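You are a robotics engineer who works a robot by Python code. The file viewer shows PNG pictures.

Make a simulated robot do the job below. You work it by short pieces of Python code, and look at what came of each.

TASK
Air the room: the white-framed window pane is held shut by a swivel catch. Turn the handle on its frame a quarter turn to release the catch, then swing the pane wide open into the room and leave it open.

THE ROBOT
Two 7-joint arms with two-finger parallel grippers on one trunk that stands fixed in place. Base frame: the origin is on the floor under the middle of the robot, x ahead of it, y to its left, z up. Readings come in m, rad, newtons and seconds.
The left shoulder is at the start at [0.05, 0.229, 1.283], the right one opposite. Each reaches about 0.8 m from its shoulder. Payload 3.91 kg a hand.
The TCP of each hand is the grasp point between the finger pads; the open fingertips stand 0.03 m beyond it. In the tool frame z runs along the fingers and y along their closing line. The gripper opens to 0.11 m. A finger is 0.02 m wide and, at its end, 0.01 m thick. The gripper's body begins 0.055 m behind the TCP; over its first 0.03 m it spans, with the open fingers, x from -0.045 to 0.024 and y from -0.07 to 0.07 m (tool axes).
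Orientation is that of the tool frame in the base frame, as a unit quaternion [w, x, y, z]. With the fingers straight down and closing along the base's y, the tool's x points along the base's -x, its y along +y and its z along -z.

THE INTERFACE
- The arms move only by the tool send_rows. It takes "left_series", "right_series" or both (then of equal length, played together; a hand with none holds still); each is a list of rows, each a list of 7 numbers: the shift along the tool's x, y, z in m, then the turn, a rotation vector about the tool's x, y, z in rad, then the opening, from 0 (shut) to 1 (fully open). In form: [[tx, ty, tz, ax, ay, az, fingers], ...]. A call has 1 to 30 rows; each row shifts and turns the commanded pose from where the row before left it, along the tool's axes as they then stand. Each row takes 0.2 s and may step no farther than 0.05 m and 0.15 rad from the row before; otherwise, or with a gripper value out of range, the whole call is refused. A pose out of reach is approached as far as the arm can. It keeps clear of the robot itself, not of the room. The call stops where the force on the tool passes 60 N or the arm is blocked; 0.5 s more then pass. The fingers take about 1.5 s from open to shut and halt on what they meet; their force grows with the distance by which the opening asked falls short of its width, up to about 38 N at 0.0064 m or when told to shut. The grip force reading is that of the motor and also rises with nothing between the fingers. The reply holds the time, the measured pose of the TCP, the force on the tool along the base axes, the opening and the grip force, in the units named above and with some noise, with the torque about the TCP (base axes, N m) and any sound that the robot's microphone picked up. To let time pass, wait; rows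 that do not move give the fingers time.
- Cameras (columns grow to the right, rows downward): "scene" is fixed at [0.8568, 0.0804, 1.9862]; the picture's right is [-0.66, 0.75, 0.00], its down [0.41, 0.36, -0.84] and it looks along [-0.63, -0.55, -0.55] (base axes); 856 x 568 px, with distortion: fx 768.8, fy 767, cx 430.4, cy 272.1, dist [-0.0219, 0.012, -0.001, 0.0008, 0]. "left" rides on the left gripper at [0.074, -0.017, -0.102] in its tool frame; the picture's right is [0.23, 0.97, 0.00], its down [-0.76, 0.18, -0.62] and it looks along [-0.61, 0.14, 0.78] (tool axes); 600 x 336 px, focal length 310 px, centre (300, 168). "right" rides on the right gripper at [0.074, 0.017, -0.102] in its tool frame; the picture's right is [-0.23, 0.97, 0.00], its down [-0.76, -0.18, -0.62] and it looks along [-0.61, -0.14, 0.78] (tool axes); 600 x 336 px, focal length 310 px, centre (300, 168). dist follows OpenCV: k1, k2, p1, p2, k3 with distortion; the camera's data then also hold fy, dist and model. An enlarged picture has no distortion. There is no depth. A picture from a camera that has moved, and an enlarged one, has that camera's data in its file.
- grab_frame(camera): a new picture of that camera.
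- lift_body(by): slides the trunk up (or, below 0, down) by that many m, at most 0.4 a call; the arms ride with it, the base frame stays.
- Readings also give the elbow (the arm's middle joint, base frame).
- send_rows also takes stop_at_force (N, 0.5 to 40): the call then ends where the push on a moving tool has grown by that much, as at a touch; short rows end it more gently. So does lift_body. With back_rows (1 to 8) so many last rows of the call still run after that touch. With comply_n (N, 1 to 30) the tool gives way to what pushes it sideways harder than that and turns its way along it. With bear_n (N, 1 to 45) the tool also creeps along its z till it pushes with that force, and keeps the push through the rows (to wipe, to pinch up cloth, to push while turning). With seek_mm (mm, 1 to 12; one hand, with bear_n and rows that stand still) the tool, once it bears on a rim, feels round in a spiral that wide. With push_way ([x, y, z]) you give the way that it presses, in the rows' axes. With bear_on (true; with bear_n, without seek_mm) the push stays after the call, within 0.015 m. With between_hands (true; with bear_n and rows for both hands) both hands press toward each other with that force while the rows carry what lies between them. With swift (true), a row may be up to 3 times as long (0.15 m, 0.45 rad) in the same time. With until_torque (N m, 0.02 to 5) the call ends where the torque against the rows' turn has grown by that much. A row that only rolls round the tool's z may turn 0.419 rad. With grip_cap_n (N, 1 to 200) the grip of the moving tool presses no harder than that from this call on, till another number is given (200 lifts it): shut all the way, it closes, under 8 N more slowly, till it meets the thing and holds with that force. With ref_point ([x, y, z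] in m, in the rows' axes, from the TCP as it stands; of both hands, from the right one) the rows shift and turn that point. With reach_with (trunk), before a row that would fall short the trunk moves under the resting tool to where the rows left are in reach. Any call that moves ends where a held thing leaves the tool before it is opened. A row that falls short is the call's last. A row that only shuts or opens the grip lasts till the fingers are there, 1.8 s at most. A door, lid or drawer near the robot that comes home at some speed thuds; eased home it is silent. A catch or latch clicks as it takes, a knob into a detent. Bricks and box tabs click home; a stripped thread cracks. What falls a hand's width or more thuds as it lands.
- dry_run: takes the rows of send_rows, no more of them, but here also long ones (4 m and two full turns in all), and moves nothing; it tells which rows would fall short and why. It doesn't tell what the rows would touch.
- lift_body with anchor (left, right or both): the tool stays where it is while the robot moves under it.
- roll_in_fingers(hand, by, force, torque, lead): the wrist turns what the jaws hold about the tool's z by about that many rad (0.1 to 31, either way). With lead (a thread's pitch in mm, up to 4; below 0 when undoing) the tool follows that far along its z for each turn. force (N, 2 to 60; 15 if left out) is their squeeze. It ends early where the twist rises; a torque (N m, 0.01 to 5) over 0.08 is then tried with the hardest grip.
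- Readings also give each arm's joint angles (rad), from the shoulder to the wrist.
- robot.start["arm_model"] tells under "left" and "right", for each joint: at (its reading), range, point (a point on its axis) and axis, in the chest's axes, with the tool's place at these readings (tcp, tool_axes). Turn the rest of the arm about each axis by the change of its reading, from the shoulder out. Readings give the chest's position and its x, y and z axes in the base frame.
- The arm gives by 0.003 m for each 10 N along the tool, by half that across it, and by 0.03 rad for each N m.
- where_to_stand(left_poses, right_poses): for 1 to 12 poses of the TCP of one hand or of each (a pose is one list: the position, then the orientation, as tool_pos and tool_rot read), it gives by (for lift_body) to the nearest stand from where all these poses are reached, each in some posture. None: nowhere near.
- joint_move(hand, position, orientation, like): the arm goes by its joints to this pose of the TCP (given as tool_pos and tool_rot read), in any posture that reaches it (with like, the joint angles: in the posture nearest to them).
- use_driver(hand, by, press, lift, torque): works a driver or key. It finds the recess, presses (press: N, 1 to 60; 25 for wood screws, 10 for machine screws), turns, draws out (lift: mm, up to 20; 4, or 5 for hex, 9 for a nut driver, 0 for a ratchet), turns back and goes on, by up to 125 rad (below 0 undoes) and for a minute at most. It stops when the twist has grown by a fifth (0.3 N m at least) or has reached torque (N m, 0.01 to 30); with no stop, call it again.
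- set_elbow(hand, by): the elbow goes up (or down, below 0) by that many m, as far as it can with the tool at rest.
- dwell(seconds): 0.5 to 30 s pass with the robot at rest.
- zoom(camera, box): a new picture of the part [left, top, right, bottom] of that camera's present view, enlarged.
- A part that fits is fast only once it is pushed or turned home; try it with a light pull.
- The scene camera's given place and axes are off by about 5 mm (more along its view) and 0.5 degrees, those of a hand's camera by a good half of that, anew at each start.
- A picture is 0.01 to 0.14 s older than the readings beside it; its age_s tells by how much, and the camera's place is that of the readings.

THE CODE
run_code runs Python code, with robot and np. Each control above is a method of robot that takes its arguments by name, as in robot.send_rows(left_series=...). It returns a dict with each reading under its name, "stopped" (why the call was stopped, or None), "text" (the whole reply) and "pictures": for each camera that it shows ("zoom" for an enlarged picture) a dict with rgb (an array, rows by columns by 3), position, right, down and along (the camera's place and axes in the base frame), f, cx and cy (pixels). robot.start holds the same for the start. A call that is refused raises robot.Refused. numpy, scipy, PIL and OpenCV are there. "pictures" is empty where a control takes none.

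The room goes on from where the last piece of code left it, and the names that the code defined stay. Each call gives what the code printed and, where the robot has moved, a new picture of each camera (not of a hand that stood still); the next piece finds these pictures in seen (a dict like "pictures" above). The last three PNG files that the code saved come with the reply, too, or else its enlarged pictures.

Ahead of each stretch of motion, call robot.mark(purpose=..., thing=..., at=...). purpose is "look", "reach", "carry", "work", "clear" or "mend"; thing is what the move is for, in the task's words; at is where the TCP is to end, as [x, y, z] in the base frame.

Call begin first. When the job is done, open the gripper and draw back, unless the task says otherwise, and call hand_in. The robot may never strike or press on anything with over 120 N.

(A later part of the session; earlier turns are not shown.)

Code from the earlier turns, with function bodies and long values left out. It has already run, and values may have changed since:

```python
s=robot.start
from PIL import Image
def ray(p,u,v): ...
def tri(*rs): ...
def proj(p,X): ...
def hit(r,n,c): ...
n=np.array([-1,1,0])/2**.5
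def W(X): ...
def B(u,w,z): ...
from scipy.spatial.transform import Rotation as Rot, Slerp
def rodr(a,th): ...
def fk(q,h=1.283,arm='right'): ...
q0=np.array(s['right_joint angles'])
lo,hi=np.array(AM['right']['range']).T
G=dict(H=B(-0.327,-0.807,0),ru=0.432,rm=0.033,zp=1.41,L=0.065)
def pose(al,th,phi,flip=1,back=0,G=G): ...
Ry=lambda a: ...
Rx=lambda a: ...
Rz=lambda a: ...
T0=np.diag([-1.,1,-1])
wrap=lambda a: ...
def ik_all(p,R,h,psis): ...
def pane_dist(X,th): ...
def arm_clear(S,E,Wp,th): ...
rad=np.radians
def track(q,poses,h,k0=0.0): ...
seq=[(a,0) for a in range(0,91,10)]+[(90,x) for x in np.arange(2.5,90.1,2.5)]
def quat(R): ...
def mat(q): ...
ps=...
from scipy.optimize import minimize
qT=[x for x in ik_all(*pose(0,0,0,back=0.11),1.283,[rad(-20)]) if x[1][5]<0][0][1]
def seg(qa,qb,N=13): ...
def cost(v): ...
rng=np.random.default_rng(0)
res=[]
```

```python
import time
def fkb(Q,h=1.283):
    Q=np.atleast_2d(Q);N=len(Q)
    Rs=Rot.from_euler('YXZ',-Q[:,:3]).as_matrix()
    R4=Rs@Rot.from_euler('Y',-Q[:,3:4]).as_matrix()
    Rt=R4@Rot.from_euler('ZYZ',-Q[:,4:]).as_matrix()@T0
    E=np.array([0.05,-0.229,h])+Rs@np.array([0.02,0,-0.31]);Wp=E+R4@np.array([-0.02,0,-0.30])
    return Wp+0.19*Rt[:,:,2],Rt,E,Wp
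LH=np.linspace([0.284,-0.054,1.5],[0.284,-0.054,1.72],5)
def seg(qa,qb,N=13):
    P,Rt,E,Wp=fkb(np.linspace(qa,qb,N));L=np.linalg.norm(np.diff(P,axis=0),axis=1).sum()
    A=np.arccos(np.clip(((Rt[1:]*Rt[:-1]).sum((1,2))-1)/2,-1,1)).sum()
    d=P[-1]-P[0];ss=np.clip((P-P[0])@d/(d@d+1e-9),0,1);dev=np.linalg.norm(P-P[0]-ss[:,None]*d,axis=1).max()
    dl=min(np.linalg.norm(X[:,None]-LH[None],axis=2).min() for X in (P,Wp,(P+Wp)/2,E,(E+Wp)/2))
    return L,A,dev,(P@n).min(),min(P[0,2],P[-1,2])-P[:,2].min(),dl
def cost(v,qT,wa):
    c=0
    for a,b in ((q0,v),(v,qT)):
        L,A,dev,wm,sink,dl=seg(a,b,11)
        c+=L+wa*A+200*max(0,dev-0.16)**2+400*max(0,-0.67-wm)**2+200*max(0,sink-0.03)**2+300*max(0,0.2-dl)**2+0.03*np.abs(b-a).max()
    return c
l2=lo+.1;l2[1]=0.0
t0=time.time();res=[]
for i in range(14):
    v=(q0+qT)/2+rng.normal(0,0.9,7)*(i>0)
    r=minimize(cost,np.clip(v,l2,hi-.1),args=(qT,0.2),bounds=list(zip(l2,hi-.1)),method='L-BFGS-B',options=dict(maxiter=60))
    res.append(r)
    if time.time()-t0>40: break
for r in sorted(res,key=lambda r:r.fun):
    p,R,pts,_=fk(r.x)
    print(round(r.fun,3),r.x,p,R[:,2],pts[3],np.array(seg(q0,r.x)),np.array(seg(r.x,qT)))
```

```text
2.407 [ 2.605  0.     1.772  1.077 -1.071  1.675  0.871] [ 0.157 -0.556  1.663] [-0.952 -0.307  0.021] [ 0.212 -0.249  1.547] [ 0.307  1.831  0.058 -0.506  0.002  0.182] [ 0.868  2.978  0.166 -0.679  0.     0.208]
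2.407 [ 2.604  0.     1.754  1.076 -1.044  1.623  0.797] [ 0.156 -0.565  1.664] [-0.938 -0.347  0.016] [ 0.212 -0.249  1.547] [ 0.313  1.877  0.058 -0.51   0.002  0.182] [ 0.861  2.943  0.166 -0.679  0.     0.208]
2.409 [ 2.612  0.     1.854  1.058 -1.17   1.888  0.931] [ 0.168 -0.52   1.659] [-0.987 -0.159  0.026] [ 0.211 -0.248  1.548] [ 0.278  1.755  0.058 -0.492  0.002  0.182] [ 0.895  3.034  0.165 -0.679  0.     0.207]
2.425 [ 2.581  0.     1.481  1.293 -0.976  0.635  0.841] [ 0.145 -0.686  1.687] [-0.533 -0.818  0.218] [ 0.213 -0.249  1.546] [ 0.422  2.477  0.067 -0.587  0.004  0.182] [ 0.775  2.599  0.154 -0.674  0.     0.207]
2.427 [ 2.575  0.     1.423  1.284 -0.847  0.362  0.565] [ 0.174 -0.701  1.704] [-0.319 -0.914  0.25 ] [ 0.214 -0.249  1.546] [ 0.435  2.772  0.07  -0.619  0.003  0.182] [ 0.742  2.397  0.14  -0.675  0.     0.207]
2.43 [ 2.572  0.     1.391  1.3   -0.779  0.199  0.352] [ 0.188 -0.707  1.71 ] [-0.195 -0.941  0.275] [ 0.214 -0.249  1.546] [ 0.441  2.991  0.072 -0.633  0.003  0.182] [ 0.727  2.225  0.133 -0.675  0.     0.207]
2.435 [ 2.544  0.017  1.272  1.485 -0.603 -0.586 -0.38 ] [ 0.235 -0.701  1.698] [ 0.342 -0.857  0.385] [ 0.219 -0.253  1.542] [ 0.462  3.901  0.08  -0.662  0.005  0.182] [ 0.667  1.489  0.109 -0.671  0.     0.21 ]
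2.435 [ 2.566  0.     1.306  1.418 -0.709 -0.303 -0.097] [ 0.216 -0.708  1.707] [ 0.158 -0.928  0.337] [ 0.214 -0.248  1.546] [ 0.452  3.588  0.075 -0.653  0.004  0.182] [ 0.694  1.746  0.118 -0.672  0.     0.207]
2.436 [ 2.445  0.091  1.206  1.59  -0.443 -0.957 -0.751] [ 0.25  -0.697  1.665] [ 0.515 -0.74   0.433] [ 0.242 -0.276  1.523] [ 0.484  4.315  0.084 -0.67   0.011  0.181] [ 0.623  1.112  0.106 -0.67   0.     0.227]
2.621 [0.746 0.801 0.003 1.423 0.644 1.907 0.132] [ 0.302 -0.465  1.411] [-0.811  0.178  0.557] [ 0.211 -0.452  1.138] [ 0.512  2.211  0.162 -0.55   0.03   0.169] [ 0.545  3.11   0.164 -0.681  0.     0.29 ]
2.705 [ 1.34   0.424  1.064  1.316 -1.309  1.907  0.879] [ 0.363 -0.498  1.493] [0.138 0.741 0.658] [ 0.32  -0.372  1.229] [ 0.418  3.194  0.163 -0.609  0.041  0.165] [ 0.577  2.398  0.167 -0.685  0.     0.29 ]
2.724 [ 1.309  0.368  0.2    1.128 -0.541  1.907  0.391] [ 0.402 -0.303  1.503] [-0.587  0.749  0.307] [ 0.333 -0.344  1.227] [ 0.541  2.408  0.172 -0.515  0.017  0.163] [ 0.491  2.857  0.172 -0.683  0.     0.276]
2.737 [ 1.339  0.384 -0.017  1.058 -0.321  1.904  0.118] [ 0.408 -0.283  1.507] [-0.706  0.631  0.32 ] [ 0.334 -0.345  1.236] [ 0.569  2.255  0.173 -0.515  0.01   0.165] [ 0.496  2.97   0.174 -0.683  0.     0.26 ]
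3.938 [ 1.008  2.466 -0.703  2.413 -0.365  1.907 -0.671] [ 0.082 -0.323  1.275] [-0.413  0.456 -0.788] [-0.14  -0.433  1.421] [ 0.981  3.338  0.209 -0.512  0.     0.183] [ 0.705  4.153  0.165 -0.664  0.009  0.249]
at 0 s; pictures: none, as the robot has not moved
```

```python
for h in (1.283,1.15):
 for flip in (1,-1):
  for psi in (-100,-80,-60,-30,0,30,60,100,140,165):
    for x in ik_all(*pose(0,0,0,flip=flip,back=0.1),h,[rad(psi)]):
        print(h,flip,psi,x[1],np.array(seg(q0,x[1])))
```

```text
1.283 1 -100 [-0.638  2.358  0.547  1.961  0.489 -1.523  1.998] [ 2.151  5.699  0.599 -0.679  0.127  0.183]
1.283 1 -100 [-0.638  2.358  0.547  1.961 -2.652  1.523 -1.144] [ 1.177  7.878  0.353 -0.679  0.     0.183]
1.283 1 -80 [ 2.189  0.99  -2.146  1.961  0.298 -1.636  1.726] [ 2.206  6.456  0.582 -0.674  0.     0.088]
1.283 1 -80 [ 2.189  0.99  -2.146  1.961 -2.844  1.636 -1.415] [ 1.602  5.562  0.427 -0.674  0.     0.075]
1.283 1 -80 [-0.953  2.151  0.996  1.961  0.298 -1.636  1.726] [ 2.131  5.332  0.614 -0.69   0.161  0.183]
1.283 1 -80 [-0.953  2.151  0.996  1.961 -2.844  1.636 -1.415] [ 1.104  8.135  0.344 -0.689  0.008  0.183]
1.283 1 -60 [ 1.65   1.061 -1.48   1.961  0.081 -1.692  1.437] [ 1.916  6.085  0.494 -0.674  0.     0.183]
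1.283 1 -30 [ 1.003  0.842 -0.638  1.961 -0.251 -1.654  0.996] [ 1.46   5.605  0.396 -0.674  0.     0.174]
1.283 1 0 [ 0.787  0.45  -0.199  1.961 -0.536 -1.483  0.59 ] [ 1.139  5.347  0.331 -0.692  0.     0.16 ]
1.283 1 0 [ 0.787  0.45  -0.199  1.961  2.605  1.483 -2.551] [ 0.7    5.492  0.25  -0.691  0.     0.16 ]
1.283 1 30 [ 0.768  0.024  0.111  1.961 -0.742 -1.218  0.23 ] [ 0.899  5.209  0.27  -0.704  0.     0.136]
1.283 1 30 [ 0.768  0.024  0.111  1.961  2.399  1.218 -2.912] [ 0.559  5.433  0.202 -0.704  0.     0.136]
1.283 1 60 [ 0.885 -0.387  0.439  1.961 -0.853 -0.899 -0.122] [ 0.71   5.123  0.214 -0.701  0.     0.106]
1.283 -1 -100 [-0.638  2.358  0.547  1.961  0.489 -1.523 -1.144] [ 2.151  6.783  0.599 -0.679  0.127  0.183]
1.283 -1 -100 [-0.638  2.358  0.547  1.961 -2.652  1.523  1.998] [ 1.177  6.991  0.353 -0.679  0.     0.183]
1.283 -1 -80 [ 2.189  0.99  -2.146  1.961  0.298 -1.636 -1.415] [ 2.206  7.046  0.582 -0.674  0.     0.088]
1.283 -1 -80 [ 2.189  0.99  -2.146  1.961 -2.844  1.636  1.726] [ 1.602  5.529  0.427 -0.674  0.     0.075]
1.283 -1 -80 [-0.953  2.151  0.996  1.961  0.298 -1.636 -1.415] [ 2.131  6.846  0.614 -0.69   0.161  0.183]
1.283 -1 -80 [-0.953  2.151  0.996  1.961 -2.844  1.636  1.726] [ 1.104  7.026  0.344 -0.689  0.008  0.183]
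1.283 -1 -60 [ 1.65   1.061 -1.48   1.961  0.081 -1.692 -1.705] [ 1.916  7.142  0.494 -0.674  0.     0.183]
1.283 -1 -30 [ 1.003  0.842 -0.638  1.961 -0.251 -1.654 -2.146] [ 1.46   7.318  0.396 -0.674  0.     0.174]
1.283 -1 0 [ 0.787  0.45  -0.199  1.961 -0.536 -1.483 -2.551] [ 1.139  7.437  0.331 -0.692  0.     0.16 ]
1.283 -1 0 [ 0.787  0.45  -0.199  1.961  2.605  1.483  0.59 ] [ 0.7    3.215  0.25  -0.691  0.     0.16 ]
1.283 -1 30 [ 0.768  0.024  0.111  1.961 -0.742 -1.218 -2.912] [ 0.899  7.517  0.27  -0.704  0.     0.136]
1.283 -1 30 [0.768 0.024 0.111 1.961 2.399 1.218 0.23 ] [ 0.559  2.777  0.202 -0.704  0.     0.136]
1.283 -1 60 [ 0.885 -0.387  0.439  1.961  2.289  0.899 -0.122] [ 0.45   2.704  0.134 -0.706  0.002  0.106]
1.15 1 -100 [-0.38   2.457  0.556  1.782  0.756 -1.357  1.731] [ 2.185  5.64   0.625 -0.674  0.26   0.183]
1.15 1 -100 [-0.38   2.457  0.556  1.782 -2.386  1.357 -1.41 ] [ 1.268  7.613  0.387 -0.674  0.132  0.183]
1.15 1 -80 [ 2.502  0.88  -2.176  1.782  0.569 -1.527  1.513] [ 2.202  6.527  0.629 -0.674  0.     0.114]
1.15 1 -80 [ 2.502  0.88  -2.176  1.782 -2.573  1.527 -1.629] [ 1.637  5.23   0.475 -0.674  0.     0.087]
1.15 1 -80 [-0.64   2.262  0.966  1.782  0.569 -1.527  1.513] [ 2.165  5.338  0.635 -0.674  0.299  0.183]
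1.15 1 -80 [-0.64   2.262  0.966  1.782 -2.573  1.527 -1.629] [ 1.192  7.822  0.371 -0.674  0.146  0.183]
1.15 1 -60 [ 2.081  0.966 -1.612  1.782  0.349 -1.649  1.266] [ 1.948  6.214  0.554 -0.674  0.     0.183]
1.15 1 -60 [ 2.081  0.966 -1.612  1.782 -2.793  1.649 -1.875] [ 1.436  5.604  0.404 -0.674  0.     0.132]
1.15 1 -60 [-1.061  2.176  1.529  1.782  0.349 -1.649  1.266] [ 2.294  5.017  0.676 -0.674  0.371  0.183]
1.15 1 -60 [-1.061  2.176  1.529  1.782 -2.793  1.649 -1.875] [ 1.242  8.143  0.393 -0.674  0.18   0.183]
1.15 1 -30 [ 1.483  0.818 -0.799  1.782 -0.024 -1.717  0.858] [ 1.511  5.757  0.439 -0.674  0.     0.181]
1.15 1 0 [ 1.223  0.475 -0.298  1.782 -0.392 -1.631  0.453] [ 1.174  5.471  0.362 -0.674  0.     0.167]
1.15 1 0 [ 1.223  0.475 -0.298  1.782  2.75   1.631 -2.689] [ 0.648  5.745  0.23  -0.676  0.035  0.167]
1.15 1 30 [ 1.173  0.079  0.057  1.782 -0.701 -1.415  0.102] [ 0.928  5.316  0.299 -0.686  0.     0.146]
1.15 1 60 [ 1.266 -0.31   0.409  1.782 -0.936 -1.112 -0.192] [ 0.744  5.224  0.244 -0.689  0.     0.11 ]
1.15 1 60 [ 1.266 -0.31   0.409  1.782  2.205  1.112  2.949] [ 0.405  2.129  0.138 -0.695  0.055  0.11 ]
1.15 -1 -100 [-0.38   2.457  0.556  1.782  0.756 -1.357 -1.41 ] [ 2.185  6.668  0.625 -0.674  0.26   0.183]
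1.15 -1 -100 [-0.38   2.457  0.556  1.782 -2.386  1.357  1.731] [ 1.268  6.638  0.387 -0.674  0.132  0.183]
1.15 -1 -80 [ 2.502  0.88  -2.176  1.782  0.569 -1.527 -1.629] [ 2.202  7.113  0.629 -0.674  0.     0.114]
1.15 -1 -80 [ 2.502  0.88  -2.176  1.782 -2.573  1.527  1.513] [ 1.637  5.297  0.475 -0.674  0.     0.087]
1.15 -1 -80 [-0.64   2.262  0.966  1.782  0.569 -1.527 -1.629] [ 2.165  6.804  0.635 -0.674  0.299  0.183]
1.15 -1 -80 [-0.64   2.262  0.966  1.782 -2.573  1.527  1.513] [ 1.192  6.668  0.371 -0.674  0.146  0.183]
1.15 -1 -60 [ 2.081  0.966 -1.612  1.782  0.349 -1.649 -1.875] [ 1.948  7.227  0.554 -0.674  0.     0.183]
1.15 -1 -60 [ 2.081  0.966 -1.612  1.782 -2.793  1.649  1.266] [ 1.436  5.407  0.404 -0.674  0.     0.132]
1.15 -1 -60 [-1.061  2.176  1.529  1.782  0.349 -1.649 -1.875] [ 2.294  6.813  0.676 -0.674  0.371  0.183]
1.15 -1 -60 [-1.061  2.176  1.529  1.782 -2.793  1.649  1.266] [ 1.242  6.719  0.393 -0.674  0.18   0.183]
1.15 -1 -30 [ 1.483  0.818 -0.799  1.782 -0.024 -1.717 -2.284] [ 1.511  7.42   0.439 -0.674  0.     0.181]
1.15 -1 0 [ 1.223  0.475 -0.298  1.782 -0.392 -1.631 -2.689] [ 1.174  7.562  0.362 -0.674  0.     0.167]
1.15 -1 0 [ 1.223  0.475 -0.298  1.782  2.75   1.631  0.453] [ 0.648  3.308  0.23  -0.676  0.035  0.167]
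1.15 -1 30 [1.173 0.079 0.057 1.782 2.441 1.415 0.102] [ 0.507  2.891  0.189 -0.691  0.052  0.146]
1.15 -1 60 [ 1.266 -0.31   0.409  1.782 -0.936 -1.112  2.949] [ 0.744  3.791  0.244 -0.689  0.     0.11 ]
1.15 -1 60 [ 1.266 -0.31   0.409  1.782  2.205  1.112 -0.192] [ 0.405  2.772  0.138 -0.695  0.055  0.11 ]
at 0 s; pictures: none, as the robot has not moved
```

```python
def cost(v,qT,wa):
    c=0
    for a,b in ((q0,v),(v,qT)):
        L,A,dev,wm,sink,dl=seg(a,b,13)
        c+=L+wa*A+200*max(0,dev-0.15)**2+400*max(0,-0.672-wm)**2+400*max(0,sink-0.02)**2+2000*max(0,0.16-dl)**2+0.03*np.abs(b-a).max()
    return c
l2=lo+.1;l2[1]=0.1;h2=hi-.1;h2[5]=1.4
res=[]
for i in range(8):
    v=np.array([1.0,0.2,0.7,1.5,-0.47,0.9,0.7])+rng.normal(0,0.4,7)*(i>0)
    res.append(minimize(cost,np.clip(v,l2,h2),args=(qT,0.06),bounds=list(zip(l2,h2)),method='L-BFGS-B',options=dict(maxiter=80)))
res.sort(key=lambda r:r.fun)
for r in res:
    p,R,pts,_=fk(r.x)
    print(round(r.fun,3),r.x,p,R[:,2],pts[3],np.array(seg(q0,r.x)),np.array(seg(r.x,qT)))
qV=res[0].x
for Q in (np.linspace(q0,qV,7),np.linspace(qV,qT,7)):
    P,Rt,E,Wp=fkb(Q)
    for i in range(7): print(P[i],'w %.3f'%(P[i]@n),Rt[i][:,2],E[i],Wp[i])
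```

```text
1.508 [ 1.926  0.1    1.156  1.212 -1.217  1.4    0.849] [ 0.281 -0.513  1.689] [-0.564  0.143  0.813] [ 0.335 -0.278  1.397] [ 0.42   2.757  0.15  -0.562  0.024  0.162] [ 0.613  2.277  0.111 -0.68   0.     0.252]
1.508 [ 1.926  0.1    1.156  1.212 -1.217  1.4    0.849] [ 0.281 -0.513  1.689] [-0.564  0.143  0.813] [ 0.335 -0.278  1.397] [ 0.42   2.757  0.15  -0.562  0.024  0.162] [ 0.613  2.277  0.111 -0.68   0.     0.252]
1.516 [0.613 0.406 0.326 1.486 0.581 1.4   0.408] [ 0.362 -0.505  1.379] [-0.516 -0.223  0.827] [ 0.228 -0.357  1.063] [ 0.495  2.589  0.153 -0.613  0.021  0.156] [ 0.482  2.704  0.131 -0.681  0.     0.29 ]
1.518 [0.613 0.407 0.326 1.485 0.582 1.4   0.706] [ 0.362 -0.505  1.379] [-0.516 -0.223  0.827] [ 0.228 -0.358  1.063] [ 0.495  2.574  0.153 -0.614  0.021  0.156] [ 0.482  2.754  0.131 -0.681  0.     0.29 ]
1.656 [ 1.302  0.156 -0.131  0.965  0.47   1.4    0.45 ] [ 0.508 -0.322  1.556] [-0.465 -0.258  0.847] [ 0.351 -0.275  1.221] [ 0.553  2.71   0.165 -0.587  0.021  0.155] [ 0.461  2.752  0.153 -0.683  0.     0.29 ]
1.656 [ 1.302  0.156 -0.133  0.964  0.473  1.4    0.448] [ 0.508 -0.322  1.556] [-0.464 -0.259  0.847] [ 0.351 -0.275  1.221] [ 0.553  2.711  0.165 -0.587  0.021  0.155] [ 0.461  2.752  0.153 -0.683  0.     0.29 ]
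1.658 [ 1.218  0.171 -0.178  0.997  0.53   1.4    0.436] [ 0.523 -0.318  1.521] [-0.4   -0.273  0.875] [ 0.344 -0.278  1.196] [ 0.565  2.761  0.164 -0.595  0.02   0.154] [ 0.447  2.746  0.151 -0.681  0.     0.29 ]
1.771 [ 1.111  0.175  0.448  1.297 -0.963  1.4    0.897] [ 0.501 -0.303  1.499] [-0.063  0.669  0.74 ] [ 0.33  -0.291  1.164] [ 0.624  3.225  0.172 -0.568  0.022  0.151] [ 0.366  2.165  0.11  -0.683  0.     0.29 ]
[ 0.305 -0.371  1.528] w -0.478 [-0.001  0.    -1.   ] [ 0.14  -0.165  1.573] [ 0.306 -0.371  1.718]
[ 0.276 -0.449  1.505] w -0.513 [-0.296 -0.179 -0.938] [ 0.184 -0.185  1.56 ] [ 0.332 -0.416  1.683]
[ 0.232 -0.507  1.509] w -0.523 [-0.623 -0.276 -0.731] [ 0.224 -0.204  1.539] [ 0.351 -0.454  1.648]
[ 0.196 -0.538  1.542] w -0.519 [-0.883 -0.273 -0.383] [ 0.261 -0.223  1.511] [ 0.363 -0.486  1.615]
[ 0.186 -0.545  1.595] w -0.517 [-0.983 -0.178  0.054] [ 0.292 -0.242  1.478] [ 0.372 -0.511  1.585]
[ 0.214 -0.533  1.651] w -0.528 [-0.873 -0.022  0.487] [ 0.317 -0.26   1.439] [ 0.38  -0.529  1.558]
[ 0.281 -0.513  1.689] w -0.562 [-0.564  0.143  0.813] [ 0.335 -0.278  1.397] [ 0.389 -0.54   1.535]
[ 0.281 -0.513  1.689] w -0.562 [-0.564  0.143  0.813] [ 0.335 -0.278  1.397] [ 0.389 -0.54   1.535]
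[ 0.273 -0.553  1.71 ] w -0.584 [-0.408 -0.058  0.911] [ 0.343 -0.306  1.35 ] [ 0.35  -0.542  1.537]
[ 0.292 -0.557  1.724] w -0.601 [-0.226 -0.244  0.943] [ 0.342 -0.333  1.303] [ 0.335 -0.511  1.545]
[ 0.353 -0.532  1.714] w -0.625 [ 0.031 -0.403  0.915] [ 0.331 -0.358  1.256] [ 0.347 -0.455  1.54 ]
[ 0.444 -0.487  1.654] w -0.658 [ 0.358 -0.526  0.771] [ 0.312 -0.382  1.214] [ 0.376 -0.387  1.507]
[ 0.526 -0.436  1.524] w -0.680 [ 0.645 -0.617  0.451] [ 0.284 -0.404  1.176] [ 0.403 -0.319  1.438]
[ 0.544 -0.395  1.34 ] w -0.664 [ 0.707 -0.707 -0.   ] [ 0.248 -0.425  1.147] [ 0.409 -0.261  1.34 ]
at 0 s; pictures: none, as the robot has not moved
```

```python
qV=res[2].x
corners=np.array([[x,y,z_] for x in (-0.045,0.1) for y in (-0.075,0.075) for z_ in (-0.055,-0.13)]+[[0,0.065,0.03],[0,-0.065,0.03]])
for Q in (np.linspace(q0,qV,9),np.linspace(qV,qT,9)):
    P,Rt,E,Wp=fkb(Q)
    for i in range(9): print(P[i],'w %.3f'%(P[i]@n),'hand w %.3f'%((P[i]+corners@Rt[i].T)@n).min(),Rt[i][:,2],E[i],W(Wp[i]))
```

```text
[ 0.305 -0.371  1.528] w -0.478 hand w -0.563 [-0.001  0.    -1.   ] [ 0.14  -0.165  1.573] [-0.046 -0.478  1.718]
[ 0.322 -0.44   1.458] w -0.538 hand w -0.639 [-0.189 -0.011 -0.982] [ 0.216 -0.192  1.543] [-0.056 -0.562  1.644]
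[ 0.308 -0.499  1.398] w -0.571 hand w -0.686 [-0.399 -0.05  -0.915] [ 0.281 -0.219  1.491] [-0.074 -0.617  1.572]
[ 0.276 -0.544  1.364] w -0.580 hand w -0.708 [-0.618 -0.109 -0.779] [ 0.327 -0.245  1.422] [-0.092 -0.649  1.512]
[ 0.244 -0.574  1.358] w -0.578 hand w -0.715 [-0.815 -0.172 -0.554] [ 0.352 -0.269  1.343] [-0.101 -0.664  1.463]
[ 0.23  -0.584  1.376] w -0.575 hand w -0.713 [-0.944 -0.228 -0.239] [ 0.353 -0.293  1.26 ] [-0.093 -0.672  1.421]
[ 0.247 -0.575  1.4  ] w -0.581 hand w -0.714 [-0.955 -0.261  0.137] [ 0.331 -0.315  1.182] [-0.069 -0.674  1.374]
[ 0.295 -0.548  1.408] w -0.596 hand w -0.742 [-0.814 -0.262  0.519] [ 0.288 -0.337  1.115] [-0.034 -0.67   1.31 ]
[ 0.362 -0.505  1.379] w -0.613 hand w -0.754 [-0.516 -0.223  0.827] [ 0.228 -0.357  1.063] [-0.002 -0.653  1.222]
[ 0.362 -0.505  1.379] w -0.613 hand w -0.754 [-0.516 -0.223  0.827] [ 0.228 -0.357  1.063] [-0.002 -0.653  1.222]
[ 0.428 -0.462  1.439] w -0.629 hand w -0.748 [-0.186 -0.122  0.975] [ 0.233 -0.366  1.073] [ 0.017 -0.638  1.253]
[ 0.492 -0.411  1.468] w -0.638 hand w -0.742 [0.158 0.011 0.987] [ 0.238 -0.375  1.084] [ 0.035 -0.619  1.28 ]
[ 0.549 -0.367  1.468] w -0.647 hand w -0.737 [0.475 0.101 0.874] [ 0.242 -0.384  1.094] [ 0.051 -0.597  1.302]
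[ 0.591 -0.34   1.448] w -0.658 hand w -0.730 [0.728 0.096 0.678] [ 0.245 -0.393  1.105] [ 0.066 -0.573  1.319]
[ 0.613 -0.335  1.418] w -0.671 hand w -0.736 [ 0.889 -0.019  0.457] [ 0.247 -0.401  1.115] [ 0.079 -0.549  1.331]
[ 0.613 -0.349  1.387] w -0.680 hand w -0.739 [ 0.94  -0.224  0.257] [ 0.248 -0.409  1.126] [ 0.09  -0.523  1.338]
[ 0.589 -0.372  1.361] w -0.679 hand w -0.727 [ 0.876 -0.471  0.105] [ 0.249 -0.417  1.136] [ 0.099 -0.498  1.341]
[ 0.544 -0.395  1.34 ] w -0.664 hand w -0.694 [ 0.707 -0.707 -0.   ] [ 0.248 -0.425  1.147] [ 0.105 -0.474  1.34 ]
at 0 s; pictures: none, as the robot has not moved
```

```python
def handw(a,b):
    P,Rt,E,Wp=fkb(np.linspace(a,b,13))
    C=P[:,None]+np.einsum('nij,kj->nki',Rt,corners)
    return (C@n).min()
def cost2(v): return cost(v,qT,0.06)+3000*max(0,-0.722-handw(q0,v))**2+3000*max(0,-0.722-handw(v,qT))**2
rs=[]
for v in (res[0].x,res[2].x,np.array([1.0,0.2,0.7,1.5,-0.47,0.9,0.7]),np.array([0.7,0.2,0.4,1.7,0.2,0.9,0.7])):
    r=minimize(cost2,v,bounds=list(zip(l2,h2)),method='L-BFGS-B',options=dict(maxiter=80));rs.append(r)
    p,R,pts,_=fk(r.x)
    print(round(r.fun,3),r.x,p,R[:,2],pts[3],np.array(seg(q0,r.x)),np.array(seg(r.x,qT)),handw(q0,r.x),handw(r.x,qT))
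```

```text
1.51 [ 1.937  0.1    1.138  1.221 -1.193  1.4    0.655] [ 0.269 -0.509  1.693] [-0.592  0.154  0.791] [ 0.333 -0.278  1.401] [ 0.422  2.772  0.151 -0.55   0.024  0.162] [ 0.62   2.273  0.116 -0.679  0.     0.25 ] -0.7186396699883599 -0.7220393648706546
1.587 [0.607 0.374 0.225 1.6   0.825 1.4   0.368] [ 0.363 -0.497  1.375] [-0.524 -0.442  0.728] [ 0.23  -0.346  1.058] [ 0.496  2.512  0.154 -0.608  0.022  0.155] [ 0.531  2.968  0.151 -0.671  0.     0.29 ] -0.7220386645599665 -0.723917085729564
1.741 [ 1.257  0.166 -0.284  1.103  0.415  1.4   -0.092] [ 0.481 -0.248  1.554] [-0.519 -0.102  0.849] [ 0.348 -0.275  1.207] [ 0.622  2.774  0.166 -0.542  0.024  0.154] [ 0.482  2.774  0.156 -0.673  0.     0.276] -0.6658371997132737 -0.7242881544101172
1.587 [0.607 0.374 0.225 1.6   0.825 1.4   0.368] [ 0.363 -0.497  1.375] [-0.524 -0.442  0.728] [ 0.23  -0.346  1.058] [ 0.496  2.512  0.154 -0.608  0.022  0.155] [ 0.531  2.968  0.151 -0.671  0.     0.29 ] -0.722038515942847 -0.7239165949002418
at 0 s; pictures: none, as the robot has not moved
```

```python
qV=rs[1].x
def show(r):
    print({k:r[k] for k in r if k.startswith('right') or k in('stopped','time','chest position') or 'sound' in k or 'heard' in k})
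L_=lambda a:[float(x) for x in a]
pT,RT=pose(0,0,0,back=0.11)
robot.mark(purpose='reach',thing='window handle',at=L_(pT))
pV,RV,_,_=fk(qV)
r=robot.joint_move(hand='right',position=L_(pV),orientation=quat(RV),like=L_(qV));print(r['text'])
if not r['stopped']:
    r=robot.joint_move(hand='right',position=L_(pT),orientation=quat(RT),like=L_(qT));print(r['text'])
```

```text
Traceback (most recent call last):
  File "code17", line 9, in <module>
    r=robot.joint_move(hand='right',position=L_(pV),orientation=quat(RV),like=L_(qV));print(r['text'])
Refused: it found no way there; nothing moved
at 0 s; pictures: scene
```

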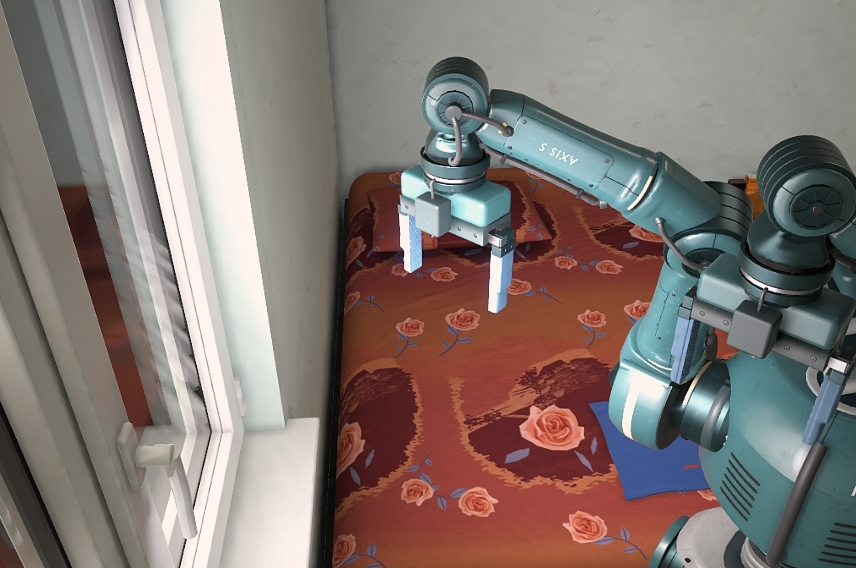

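```python
LC=np.array([0.2836,-0.0538,1.5283])+np.array([[x,y,z_] for x in (-0.024,0,0.045) for y in (-0.07,-0.03) for z_ in (0.055,0.09,0.13)]+[[0,-0.07,z_] for z_ in (-0.03,0,0.03)]+[[-0.09,-0.04,0.1],[-0.09,-0.04,0.08]])
def elb(a,b):
    P,Rt,E,Wp=fkb(np.linspace(a,b,25));S=np.array([0.05,-0.229,1.283])
    X=np.concatenate([E,0.8*E+0.2*Wp,0.6*E+0.4*Wp,0.8*E+0.2*S])
    return np.linalg.norm(X[:,None]-LC[None],axis=2).min()
print(elb(q0,q0),[elb(q0,r_.x) for r_ in rs],elb(q0,qT))
for need in (0.115,0.13):
  def cost3(v): return cost2(v)+5000*max(0,need-elb(q0,v))**2+5000*max(0,need-elb(v,qT))**2
  l2[1]=0.0
  for v in (rs[0].x,rs[1].x,np.array([2.445,0.091,1.206,1.59,-0.443,-0.957,-0.751])):
    r=minimize(cost3,v,bounds=list(zip(l2,h2)),method='L-BFGS-B',options=dict(maxiter=80));rs.append(r)
    p,R,pts,_=fk(r.x)
    print(len(rs)-1,round(r.fun,3),r.x,p,R[:,2],np.array(seg(q0,r.x)),np.array(seg(r.x,qT)),np.array([handw(q0,r.x),handw(r.x,qT),elb(q0,r.x),elb(r.x,qT)]))
```

```text
0.0957109746887066 [np.float64(0.0950387308431758), np.float64(0.08768677843673482), np.float64(0.08712785988078375), np.float64(0.08768726572319299)] 0.0957109746887066
4 3.406 [ 1.979  0.157  1.132  1.217 -1.195  1.4    0.655] [ 0.238 -0.527  1.697] [-0.613  0.174  0.771] [ 0.432  2.745  0.147 -0.541  0.025  0.167] [ 0.644  2.303  0.127 -0.679  0.     0.261] [-0.709 -0.715  0.096  0.195]
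5 3.869 [0.448 0.6   0.14  1.636 1.229 1.4   0.635] [ 0.372 -0.552  1.353] [-0.336 -0.583  0.74 ] [ 0.601  2.702  0.177 -0.654  0.031  0.161] [ 0.545  3.108  0.127 -0.672  0.     0.29 ] [-0.723 -0.727  0.095  0.363]
6 3.381 [ 2.319  0.     1.124  1.608 -0.466 -0.942 -0.774] [ 0.295 -0.653  1.683] [ 0.556 -0.711  0.431] [ 0.497  4.469  0.105 -0.671  0.011  0.169] [ 0.562  0.92   0.083 -0.671  0.     0.193] [-0.722 -0.71   0.096  0.124]
7 7.423 [ 1.981  0.156  1.13   1.21  -1.199  1.4    0.656] [ 0.24  -0.526  1.7  ] [-0.609  0.175  0.773] [ 0.433  2.749  0.148 -0.541  0.024  0.167] [ 0.642  2.299  0.125 -0.679  0.     0.26 ] [-0.71  -0.715  0.096  0.194]
8 7.904 [0.468 0.614 0.126 1.62  1.214 1.4   0.653] [ 0.375 -0.55   1.36 ] [-0.341 -0.562  0.754] [ 0.604  2.707  0.181 -0.654  0.034  0.161] [ 0.54   3.092  0.127 -0.673  0.     0.29 ] [-0.723 -0.728  0.096  0.363]
9 7.398 [ 2.256  0.028  1.068  1.61  -0.453 -0.934 -0.727] [ 0.293 -0.658  1.679] [ 0.53  -0.735  0.423] [ 0.507  4.462  0.108 -0.673  0.014  0.169] [ 0.556  0.884  0.088 -0.673  0.     0.202] [-0.722 -0.71   0.096  0.132]
at 0 s; pictures: none, as the robot has not moved
```

```python
qV=rs[4].x
robot.mark(purpose='reach',thing='window handle',at=L_(pT))
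pV,RV,_,_=fk(qV)
r=robot.joint_move(hand='right',position=L_(pV),orientation=quat(RV),like=L_(qV));print(r['text'])
if not r['stopped']:
    r=robot.joint_move(hand='right',position=L_(pT),orientation=quat(RT),like=L_(qT));print(r['text'])
```

```text
Traceback (most recent call last):
  File "code19", line 5, in <module>
    r=robot.joint_move(hand='right',position=L_(pV),orientation=quat(RV),like=L_(qV));print(r['text'])
Refused: it found no way there; nothing moved
at 0 s; pictures: scene
```

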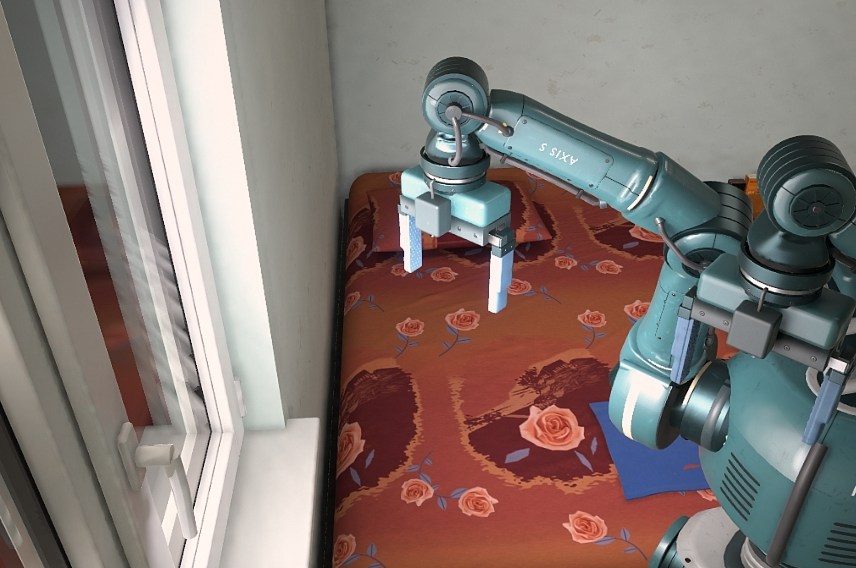

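```python
def rows_from(p,R,poses,op):
    rows=[]
    for i,(p2,R2) in enumerate(poses):
        o=op[i] if hasattr(op,'__len__') else op
        rows.append(L_(np.r_[R.T@(p2-p),Rot.from_matrix(R.T@R2).as_rotvec(),o]));p,R=p2,R2
    return rows
p0=np.array(s['right_tool_pos']);R0=mat(s['right_tool_rot'])
task=[pose(0,0,0),pose(rad(45),0,0),pose(rad(90),0,0)]+[pose(rad(90),rad(x),0) for x in (15,30,40,50,60,70,78,85)]
d=robot.dry_run(right_series=rows_from(p0,R0,[(pT,RT)]+task,0.5));print('straight',d['text'])
for i in (0,1,2,4,6):
    P,Rt,_,_=fkb(np.r_[np.linspace(q0,rs[i].x,9)[1:],np.linspace(rs[i].x,qT,9)[1:]])
    d=robot.dry_run(right_series=rows_from(p0,R0,list(zip(P,Rt))+task,0.5));print(i,d['text'])
```

```text
straight right hand would fall short: row 1, 2, 3, 4, 5, 6, 7, 8, 9, 10, 11, 12 (row 1: the arm would meet the robot's body; short by 0.27 m and 1.518 rad; another posture of the arm reaches the last pose; with reach_with the robot looks for a place from which the rows are in reach)
0 right hand would fall short: row 12, 16, 17, 18, 19, 20, 21, 22, 23, 24, 25, 26, 27 (row 12: the arm would meet the other arm; short by 0.005 m and 0.017 rad; another posture of the arm reaches the last pose; with reach_with the robot looks for a place from which the rows are in reach)
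1 right hand would fall short: row 11, 12, 13, 14, 15, 16, 17, 18, 19, 20, 21, 22, 23, 24 (row 11: the arm would meet the robot's body; short by 0.041 m and 0.192 rad; another posture of the arm reaches the last pose; with reach_with the robot looks for a place from which the rows are in reach)
2 right hand would fall short: row 6, 7, 8, 9, 10, 11, 12, 13, 14, 15, 16, 17, 18, 19, 20, 21, 22, 23, 24, 25, 26, 27 (row 6: the arm would meet the other arm; short by 0.066 m and 0.314 rad; another posture of the arm reaches the last pose; with reach_with the robot looks for a place from which the rows are in reach)
4 right hand would fall short: row 13, 16, 17, 18, 19, 20, 21, 22, 23, 24, 25, 26, 27 (row 13: the arm would meet the other arm; short by 0.087 m and 0.279 rad; another posture of the arm reaches the last pose; with reach_with the robot looks for a place from which the rows are in reach)
6 every row is in reach
at 0 s; pictures: scene
```

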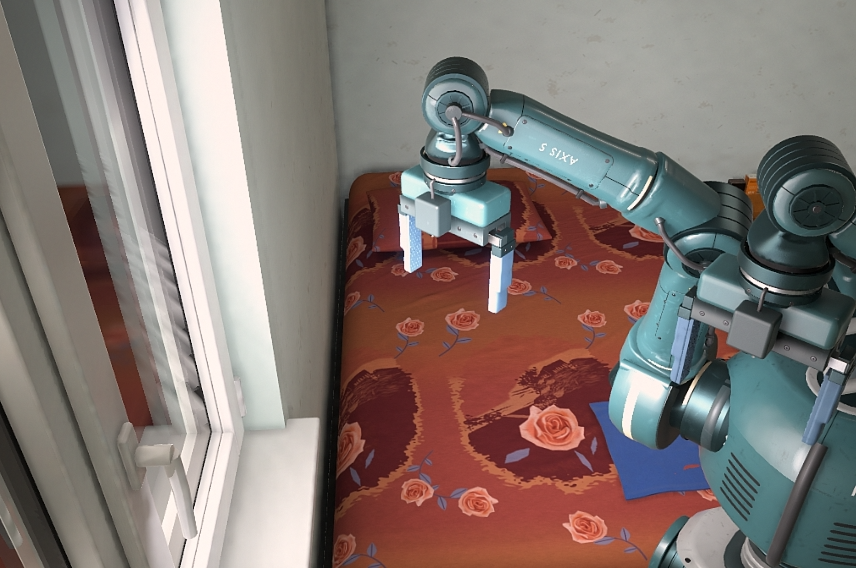

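```python
Q6=np.r_[np.linspace(q0,rs[6].x,13),np.linspace(rs[6].x,qT,7)[1:]]
P6,R6,E6,W6=fkb(Q6)
for i in range(len(P6)): print(i,P6[i],R6[i][:,2],R6[i][:,0],W6[i],'%.2f'%Q6[i,5])
sl=np.r_[0,np.cumsum(np.linalg.norm(np.diff(P6,axis=0),axis=1))];sl/=sl[-1]
line=p0+sl[:,None]*(pT-p0)
for k in (0.85,0.7,0.55,0.4):
    P=line+k*(P6-line);t0=time.time()
    d=robot.dry_run(right_series=rows_from(p0,R0,list(zip(P[1:],R6[1:]))+task,0.5))
    print(k,'len %.2f'%np.linalg.norm(np.diff(P,axis=0),axis=1).sum(),d['text'][:220],time.time()-t0)
```

```text
0 [ 0.305 -0.371  1.528] [-0.001  0.    -1.   ] [-1.    -0.001  0.001] [ 0.306 -0.371  1.718] 2.01
1 [ 0.31  -0.436  1.517] [ 0.031 -0.214 -0.976] [-0.99  -0.143  0.   ] [ 0.305 -0.396  1.703] 1.76
2 [ 0.305 -0.501  1.517] [ 0.018 -0.43  -0.903] [-0.953 -0.28   0.114] [ 0.301 -0.419  1.688] 1.52
3 [ 0.291 -0.559  1.526] [-0.024 -0.626 -0.78 ] [-0.871 -0.37   0.323] [ 0.295 -0.44   1.674] 1.27
4 [ 0.273 -0.608  1.544] [-0.077 -0.786 -0.613] [-0.717 -0.383  0.582] [ 0.288 -0.459  1.661] 1.03
5 [ 0.255 -0.647  1.57 ] [-0.121 -0.902 -0.414] [-0.476 -0.313  0.822] [ 0.278 -0.475  1.648] 0.78
6 [ 0.241 -0.674  1.599] [-0.136 -0.971 -0.198] [-0.155 -0.177  0.972] [ 0.267 -0.489  1.637] 0.53
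7 [ 0.234 -0.69   1.63 ] [-0.111 -0.994  0.014] [ 0.211 -0.01   0.978] [ 0.255 -0.501  1.627] 0.29
8 [ 0.235 -0.696  1.657] [-0.04  -0.978  0.203] [0.559 0.147 0.816] [ 0.242 -0.51   1.619] 0.04
9 [ 0.243 -0.693  1.679] [ 0.075 -0.934  0.35 ] [0.823 0.256 0.507] [ 0.229 -0.516  1.612] -0.20
10 [ 0.258 -0.684  1.691] [ 0.223 -0.87   0.441] [0.949 0.297 0.105] [ 0.215 -0.519  1.607] -0.45
11 [ 0.276 -0.671  1.692] [ 0.389 -0.793  0.468] [ 0.913  0.265 -0.311] [ 0.202 -0.52   1.603] -0.70
12 [ 0.295 -0.653  1.683] [ 0.556 -0.711  0.431] [ 0.73   0.168 -0.663] [ 0.19  -0.518  1.601] -0.94
13 [ 0.281 -0.65   1.671] [ 0.523 -0.758  0.389] [ 0.703  0.125 -0.7  ] [ 0.182 -0.506  1.597] -1.06
14 [ 0.299 -0.615  1.67 ] [ 0.518 -0.772  0.367] [ 0.646  0.073 -0.76 ] [ 0.2   -0.469  1.6  ] -1.18
15 [ 0.353 -0.561  1.654] [ 0.552 -0.762  0.338] [ 0.552  0.029 -0.834] [ 0.248 -0.416  1.59 ] -1.29
16 [ 0.431 -0.498  1.6  ] [ 0.614 -0.74   0.276] [ 0.412  0.002 -0.911] [ 0.315 -0.358  1.548] -1.41
17 [ 0.506 -0.44   1.493] [ 0.677 -0.718  0.162] [ 0.226 -0.006 -0.974] [ 0.377 -0.303  1.463] -1.52
18 [ 0.544 -0.395  1.34 ] [ 0.707 -0.707 -0.   ] [ 0. -0. -1.] [ 0.409 -0.261  1.34 ] -1.64
0.85 len 0.91 every row is in reach 0.3244783878326416
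0.7 len 0.77 right hand would fall short: row 8, 12, 13, 14, 15, 16, 17, 18, 19, 20, 21, 22, 23, 24, 25, 26, 27, 28, 29 (row 8: the arm would meet the robot's body; short by 0.009 m and 0.192 rad; another posture of the arm reaches t 2.2173163890838623
0.55 len 0.63 right hand would fall short: row 5, 6, 7, 8, 9, 10, 11, 12, 13, 14, 15, 16, 17, 18, 19, 20, 21, 22, 23, 24, 25, 26, 27, 28, 29 (row 5: the arm would meet the robot's body; short by 0.004 m and 0.052 rad; another posture  2.4890220165252686
0.4 len 0.50 right hand would fall short: row 3, 4, 5, 6, 7, 8, 9, 10, 11, 12, 13, 14, 15, 16, 17, 18, 19, 20, 21, 22, 23, 24, 25, 26, 27, 28, 29 (row 3: the arm would meet the robot's body; short by 0.021 m and 0.262 rad; another po 3.5669214725494385
at 0 s; pictures: scene
```

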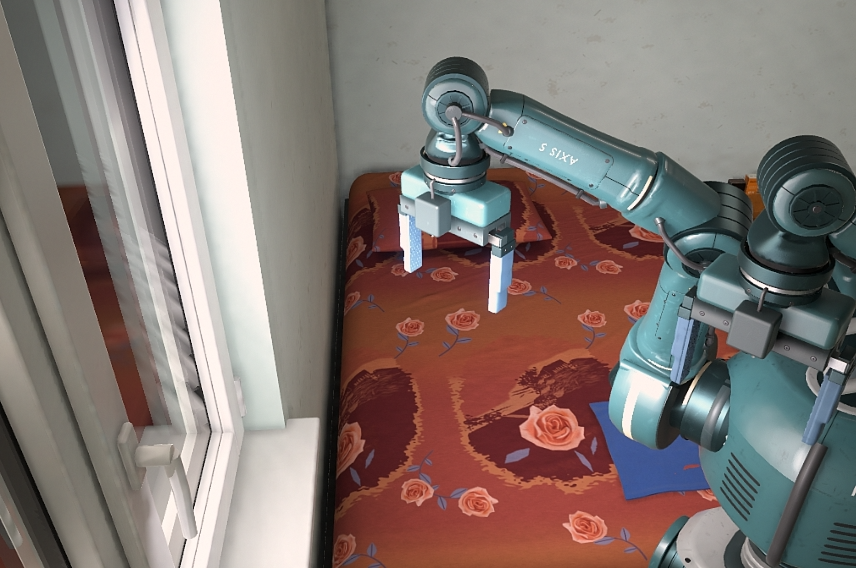

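```python
def smooth(P,R,it):
    P=P.copy();R=R.copy()
    for _ in range(it):
        P[1:-1]=0.5*P[1:-1]+0.25*(P[:-2]+P[2:])
        Rn=R.copy()
        for i in range(1,len(R)-1):
            v=0.25*(Rot.from_matrix(R[i].T@R[i-1]).as_rotvec()+Rot.from_matrix(R[i].T@R[i+1]).as_rotvec())
            Rn[i]=R[i]@Rot.from_rotvec(v).as_matrix()
        R=Rn
    return P,R
cands={}
for it in (2,5,10):
  for ky,kz in ((1,1),(0.9,0.9),(0.8,0.8),(1,0.7),(0.9,0.6),(1,0.4),(0.8,1)):
    P=line+np.array([ky,ky,kz])*(P6-line);P[0]=p0;P[-1]=pT
    P,R=smooth(P,R6,it);cands[it,ky,kz]=(P,R)
    d=robot.dry_run(right_series=rows_from(p0,R0,list(zip(P[1:],R[1:]))+task,0.5))
    print(it,ky,kz,'len %.2f'%np.linalg.norm(np.diff(P,axis=0),axis=1).sum(),d['text'][:60])
```

```text
2 1 1 len 0.99 every row is in reach
2 0.9 0.9 len 0.90 every row is in reach
2 0.8 0.8 len 0.81 right hand would fall short: row 8, 11, 12, 13, 14, 15, 16, 
2 1 0.7 len 0.90 every row is in reach
2 0.9 0.6 len 0.81 every row is in reach
2 1 0.4 len 0.83 every row is in reach
2 0.8 1 len 0.88 right hand would fall short: row 9, 11, 12, 13, 14, 15, 16, 
5 1 1 len 0.96 every row is in reach
5 0.9 0.9 len 0.87 every row is in reach
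5 0.8 0.8 len 0.78 right hand would fall short: row 8, 12, 13, 14, 15, 16, 17, 
5 1 0.7 len 0.87 every row is in reach
5 0.9 0.6 len 0.79 every row is in reach
5 1 0.4 len 0.80 every row is in reach
5 0.8 1 len 0.85 right hand would fall short: row 12, 13, 14, 15, 16, 17, 18,
10 1 1 len 0.91 every row is in reach
10 0.9 0.9 len 0.83 every row is in reach
10 0.8 0.8 len 0.75 right hand would fall short: row 9, 12, 13, 14, 15, 16, 17, 
10 1 0.7 len 0.83 every row is in reach
10 0.9 0.6 len 0.75 right hand would fall short: row 8, 12, 13, 14, 15, 18, 19, 
10 1 0.4 len 0.77 every row is in reach
10 0.8 1 len 0.81 right hand would fall short: row 12, 13, 14, 15, 16, 17, 18,
at 0 s; pictures: scene
```

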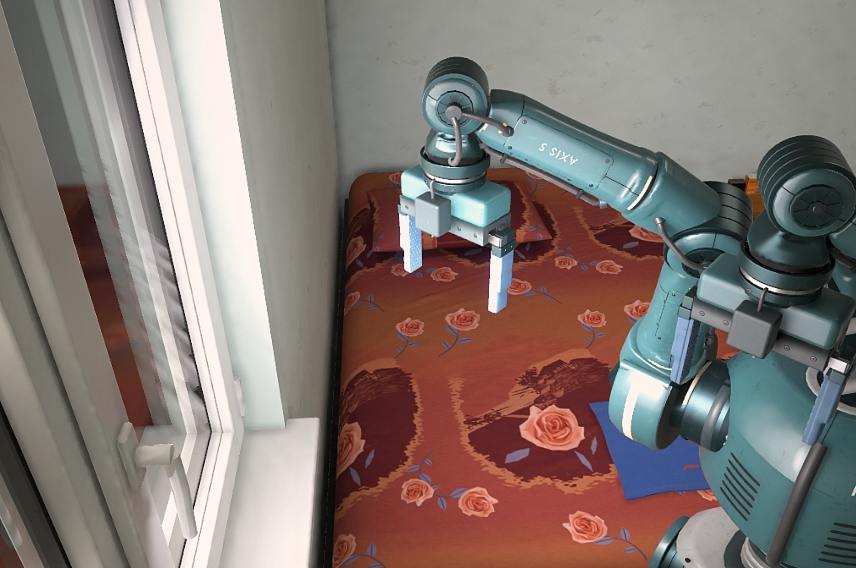

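```python
from scipy.interpolate import CubicSpline
from scipy.spatial.transform import RotationSpline
def resample(P,R,dl=0.04,da=0.145):
    k=np.arange(len(P));cs=CubicSpline(k,P);rsn=RotationSpline(k,Rot.from_matrix(R))
    kk=np.linspace(0,k[-1],600);PP=cs(kk);RR=rsn(kk)
    c=np.r_[0,np.cumsum(np.maximum(np.linalg.norm(np.diff(PP,axis=0),axis=1)/dl,(RR[:-1].inv()*RR[1:]).magnitude()/da))]
    N=int(np.ceil(c[-1]));ks=np.interp(np.linspace(0,c[-1],N+1)[1:],c,kk)
    return list(zip(cs(ks),rsn(ks).as_matrix()))
P=line+np.array([1,1,0.5])*(P6-line);P[0]=p0;P[-1]=pT
R_=R6.copy();R_[0]=R0;R_[-1]=RT
P,R_=smooth(P,R_,5)
path=resample(P,R_)
print(len(path),'hand w min',min(((p+corners@R.T)@n).min() for p,R in path))
d=robot.dry_run(right_series=rows_from(p0,R0,list(zip(P[1:],R_[1:]))+task,0.6));print(d['text'])
rows=rows_from(p0,R0,path,0.6)
d2=robot.dry_run(right_series=rows[:30]);print(d2['text'])
assert 'every row' in d['text'] and 'every row' in d2['text']
assert min(((p+corners@R.T)@n).min() for p,R in path)>-0.73
robot.mark(purpose='reach',thing='window handle',at=L_(pT))
r=robot.send_rows(right_series=rows[:30]);show(r)
if not r['stopped'] and 'short' not in r['text']:
    d=robot.dry_run(right_series=rows[30:]+rows_from(pT,RT,task,0.6));print(d['text'])
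    if 'every row' in d['text']:
        r=robot.send_rows(right_series=rows[30:]);print(r['text'])
```

```text
41 hand w min -0.7215146699353672
every row is in reach
every row is in reach
{'stopped': None, 'time': 6.5, 'right_tool_pos': [0.2929, -0.6428, 1.5556], 'right_tool_rot': [0.843, 0.431, 0.316, -0.058], 'right_wrist_force': [-0.4, -0.3, -0.3], 'right_wrist_torque': [-0.01, 0.01, -0.02], 'right_finger_gap': 0.0658, 'right_gripper_force': 0.0, 'right_joint angles': [1.199, 0.548, 0.691, 2.009, -0.021, -1.143, 0.349], 'right_elbow': [0.2959, -0.4006, 1.2031], "right joints allow a turn about the tool's z of": [4.887, -4.538], 'chest position': [0.0002, 0.0002, 1.2837]}
every row is in reach
time: 9.3
left_tool_pos: [0.2834, -0.054, 1.5283]
left_tool_rot: [0.001, 0.001, 1.0, -0.001]
left_wrist_force: [-1.3, 0.2, -0.9]
left_wrist_torque: [-0.04, -0.01, 0.02]
left_finger_gap: 0.1101
left_gripper_force: 0.1
left_joint angles: [2.84, -0.124, -1.972, 0.88, -0.255, 2.014, -2.091]
left_elbow: [0.149, 0.1743, 1.5726]
right_tool_pos: [0.5447, -0.3947, 1.3383]
right_tool_rot: [0.653, 0.271, 0.653, -0.272]
right_wrist_force: [0.6, -0.1, -0.8]
right_wrist_torque: [-0.01, -0.01, 0.01]
right_finger_gap: 0.0658
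right_gripper_force: 0.1
right_joint angles: [0.747, 0.169, -0.012, 1.984, -0.696, -1.339, 0.356]
right_elbow: [0.2703, -0.28, 1.0722]
right joints allow a turn about the tool's z of: [1.745, -4.363]
trunk travel left (down, up): [-0.503, 0.0]
chest position: [-0.0002, -0.0008, 1.2823]
chest axes: [[1.0, 0.0, 0.0001], [0.0, 1.0, 0.0001], [-0.0001, -0.0001, 1.0]]
at 9 s; pictures: scene, right
```

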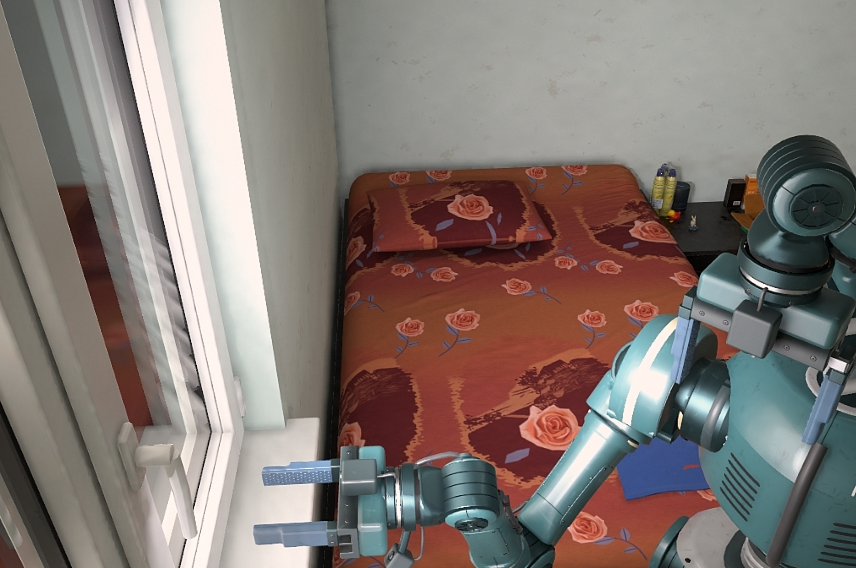

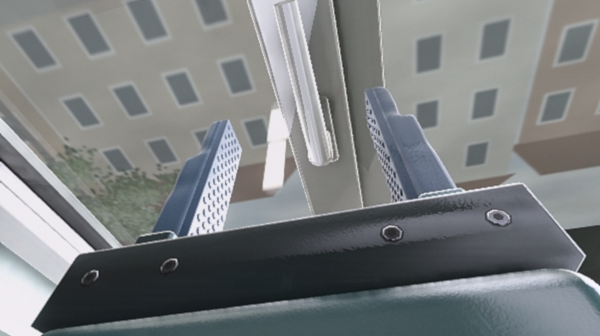

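```python
S1=seen
zr=robot.zoom(camera='right',box=[200,0,420,200])['pictures']['zoom']
zr2=robot.zoom(camera='right',box=[270,85,380,185])['pictures']['zoom']
zr3=robot.zoom(camera='right',box=[230,0,380,70])['pictures']['zoom']
for i,p in enumerate((zr,zr2,zr3)):
    im=Image.fromarray(p['rgb']);print(im.size,p['f'],p['cx'],p['cy']);im.resize((im.width*2,im.height*2),Image.LANCZOS).save(f'zr{i}.png')
```

```text
(600, 336) 521.5 283.2 282.2
(600, 336) 1043.0 216.0 278.9
(600, 336) 1241.7 280.0 672.0
at 9 s; pictures: zr0.png, zr1.png, zr2.png
```

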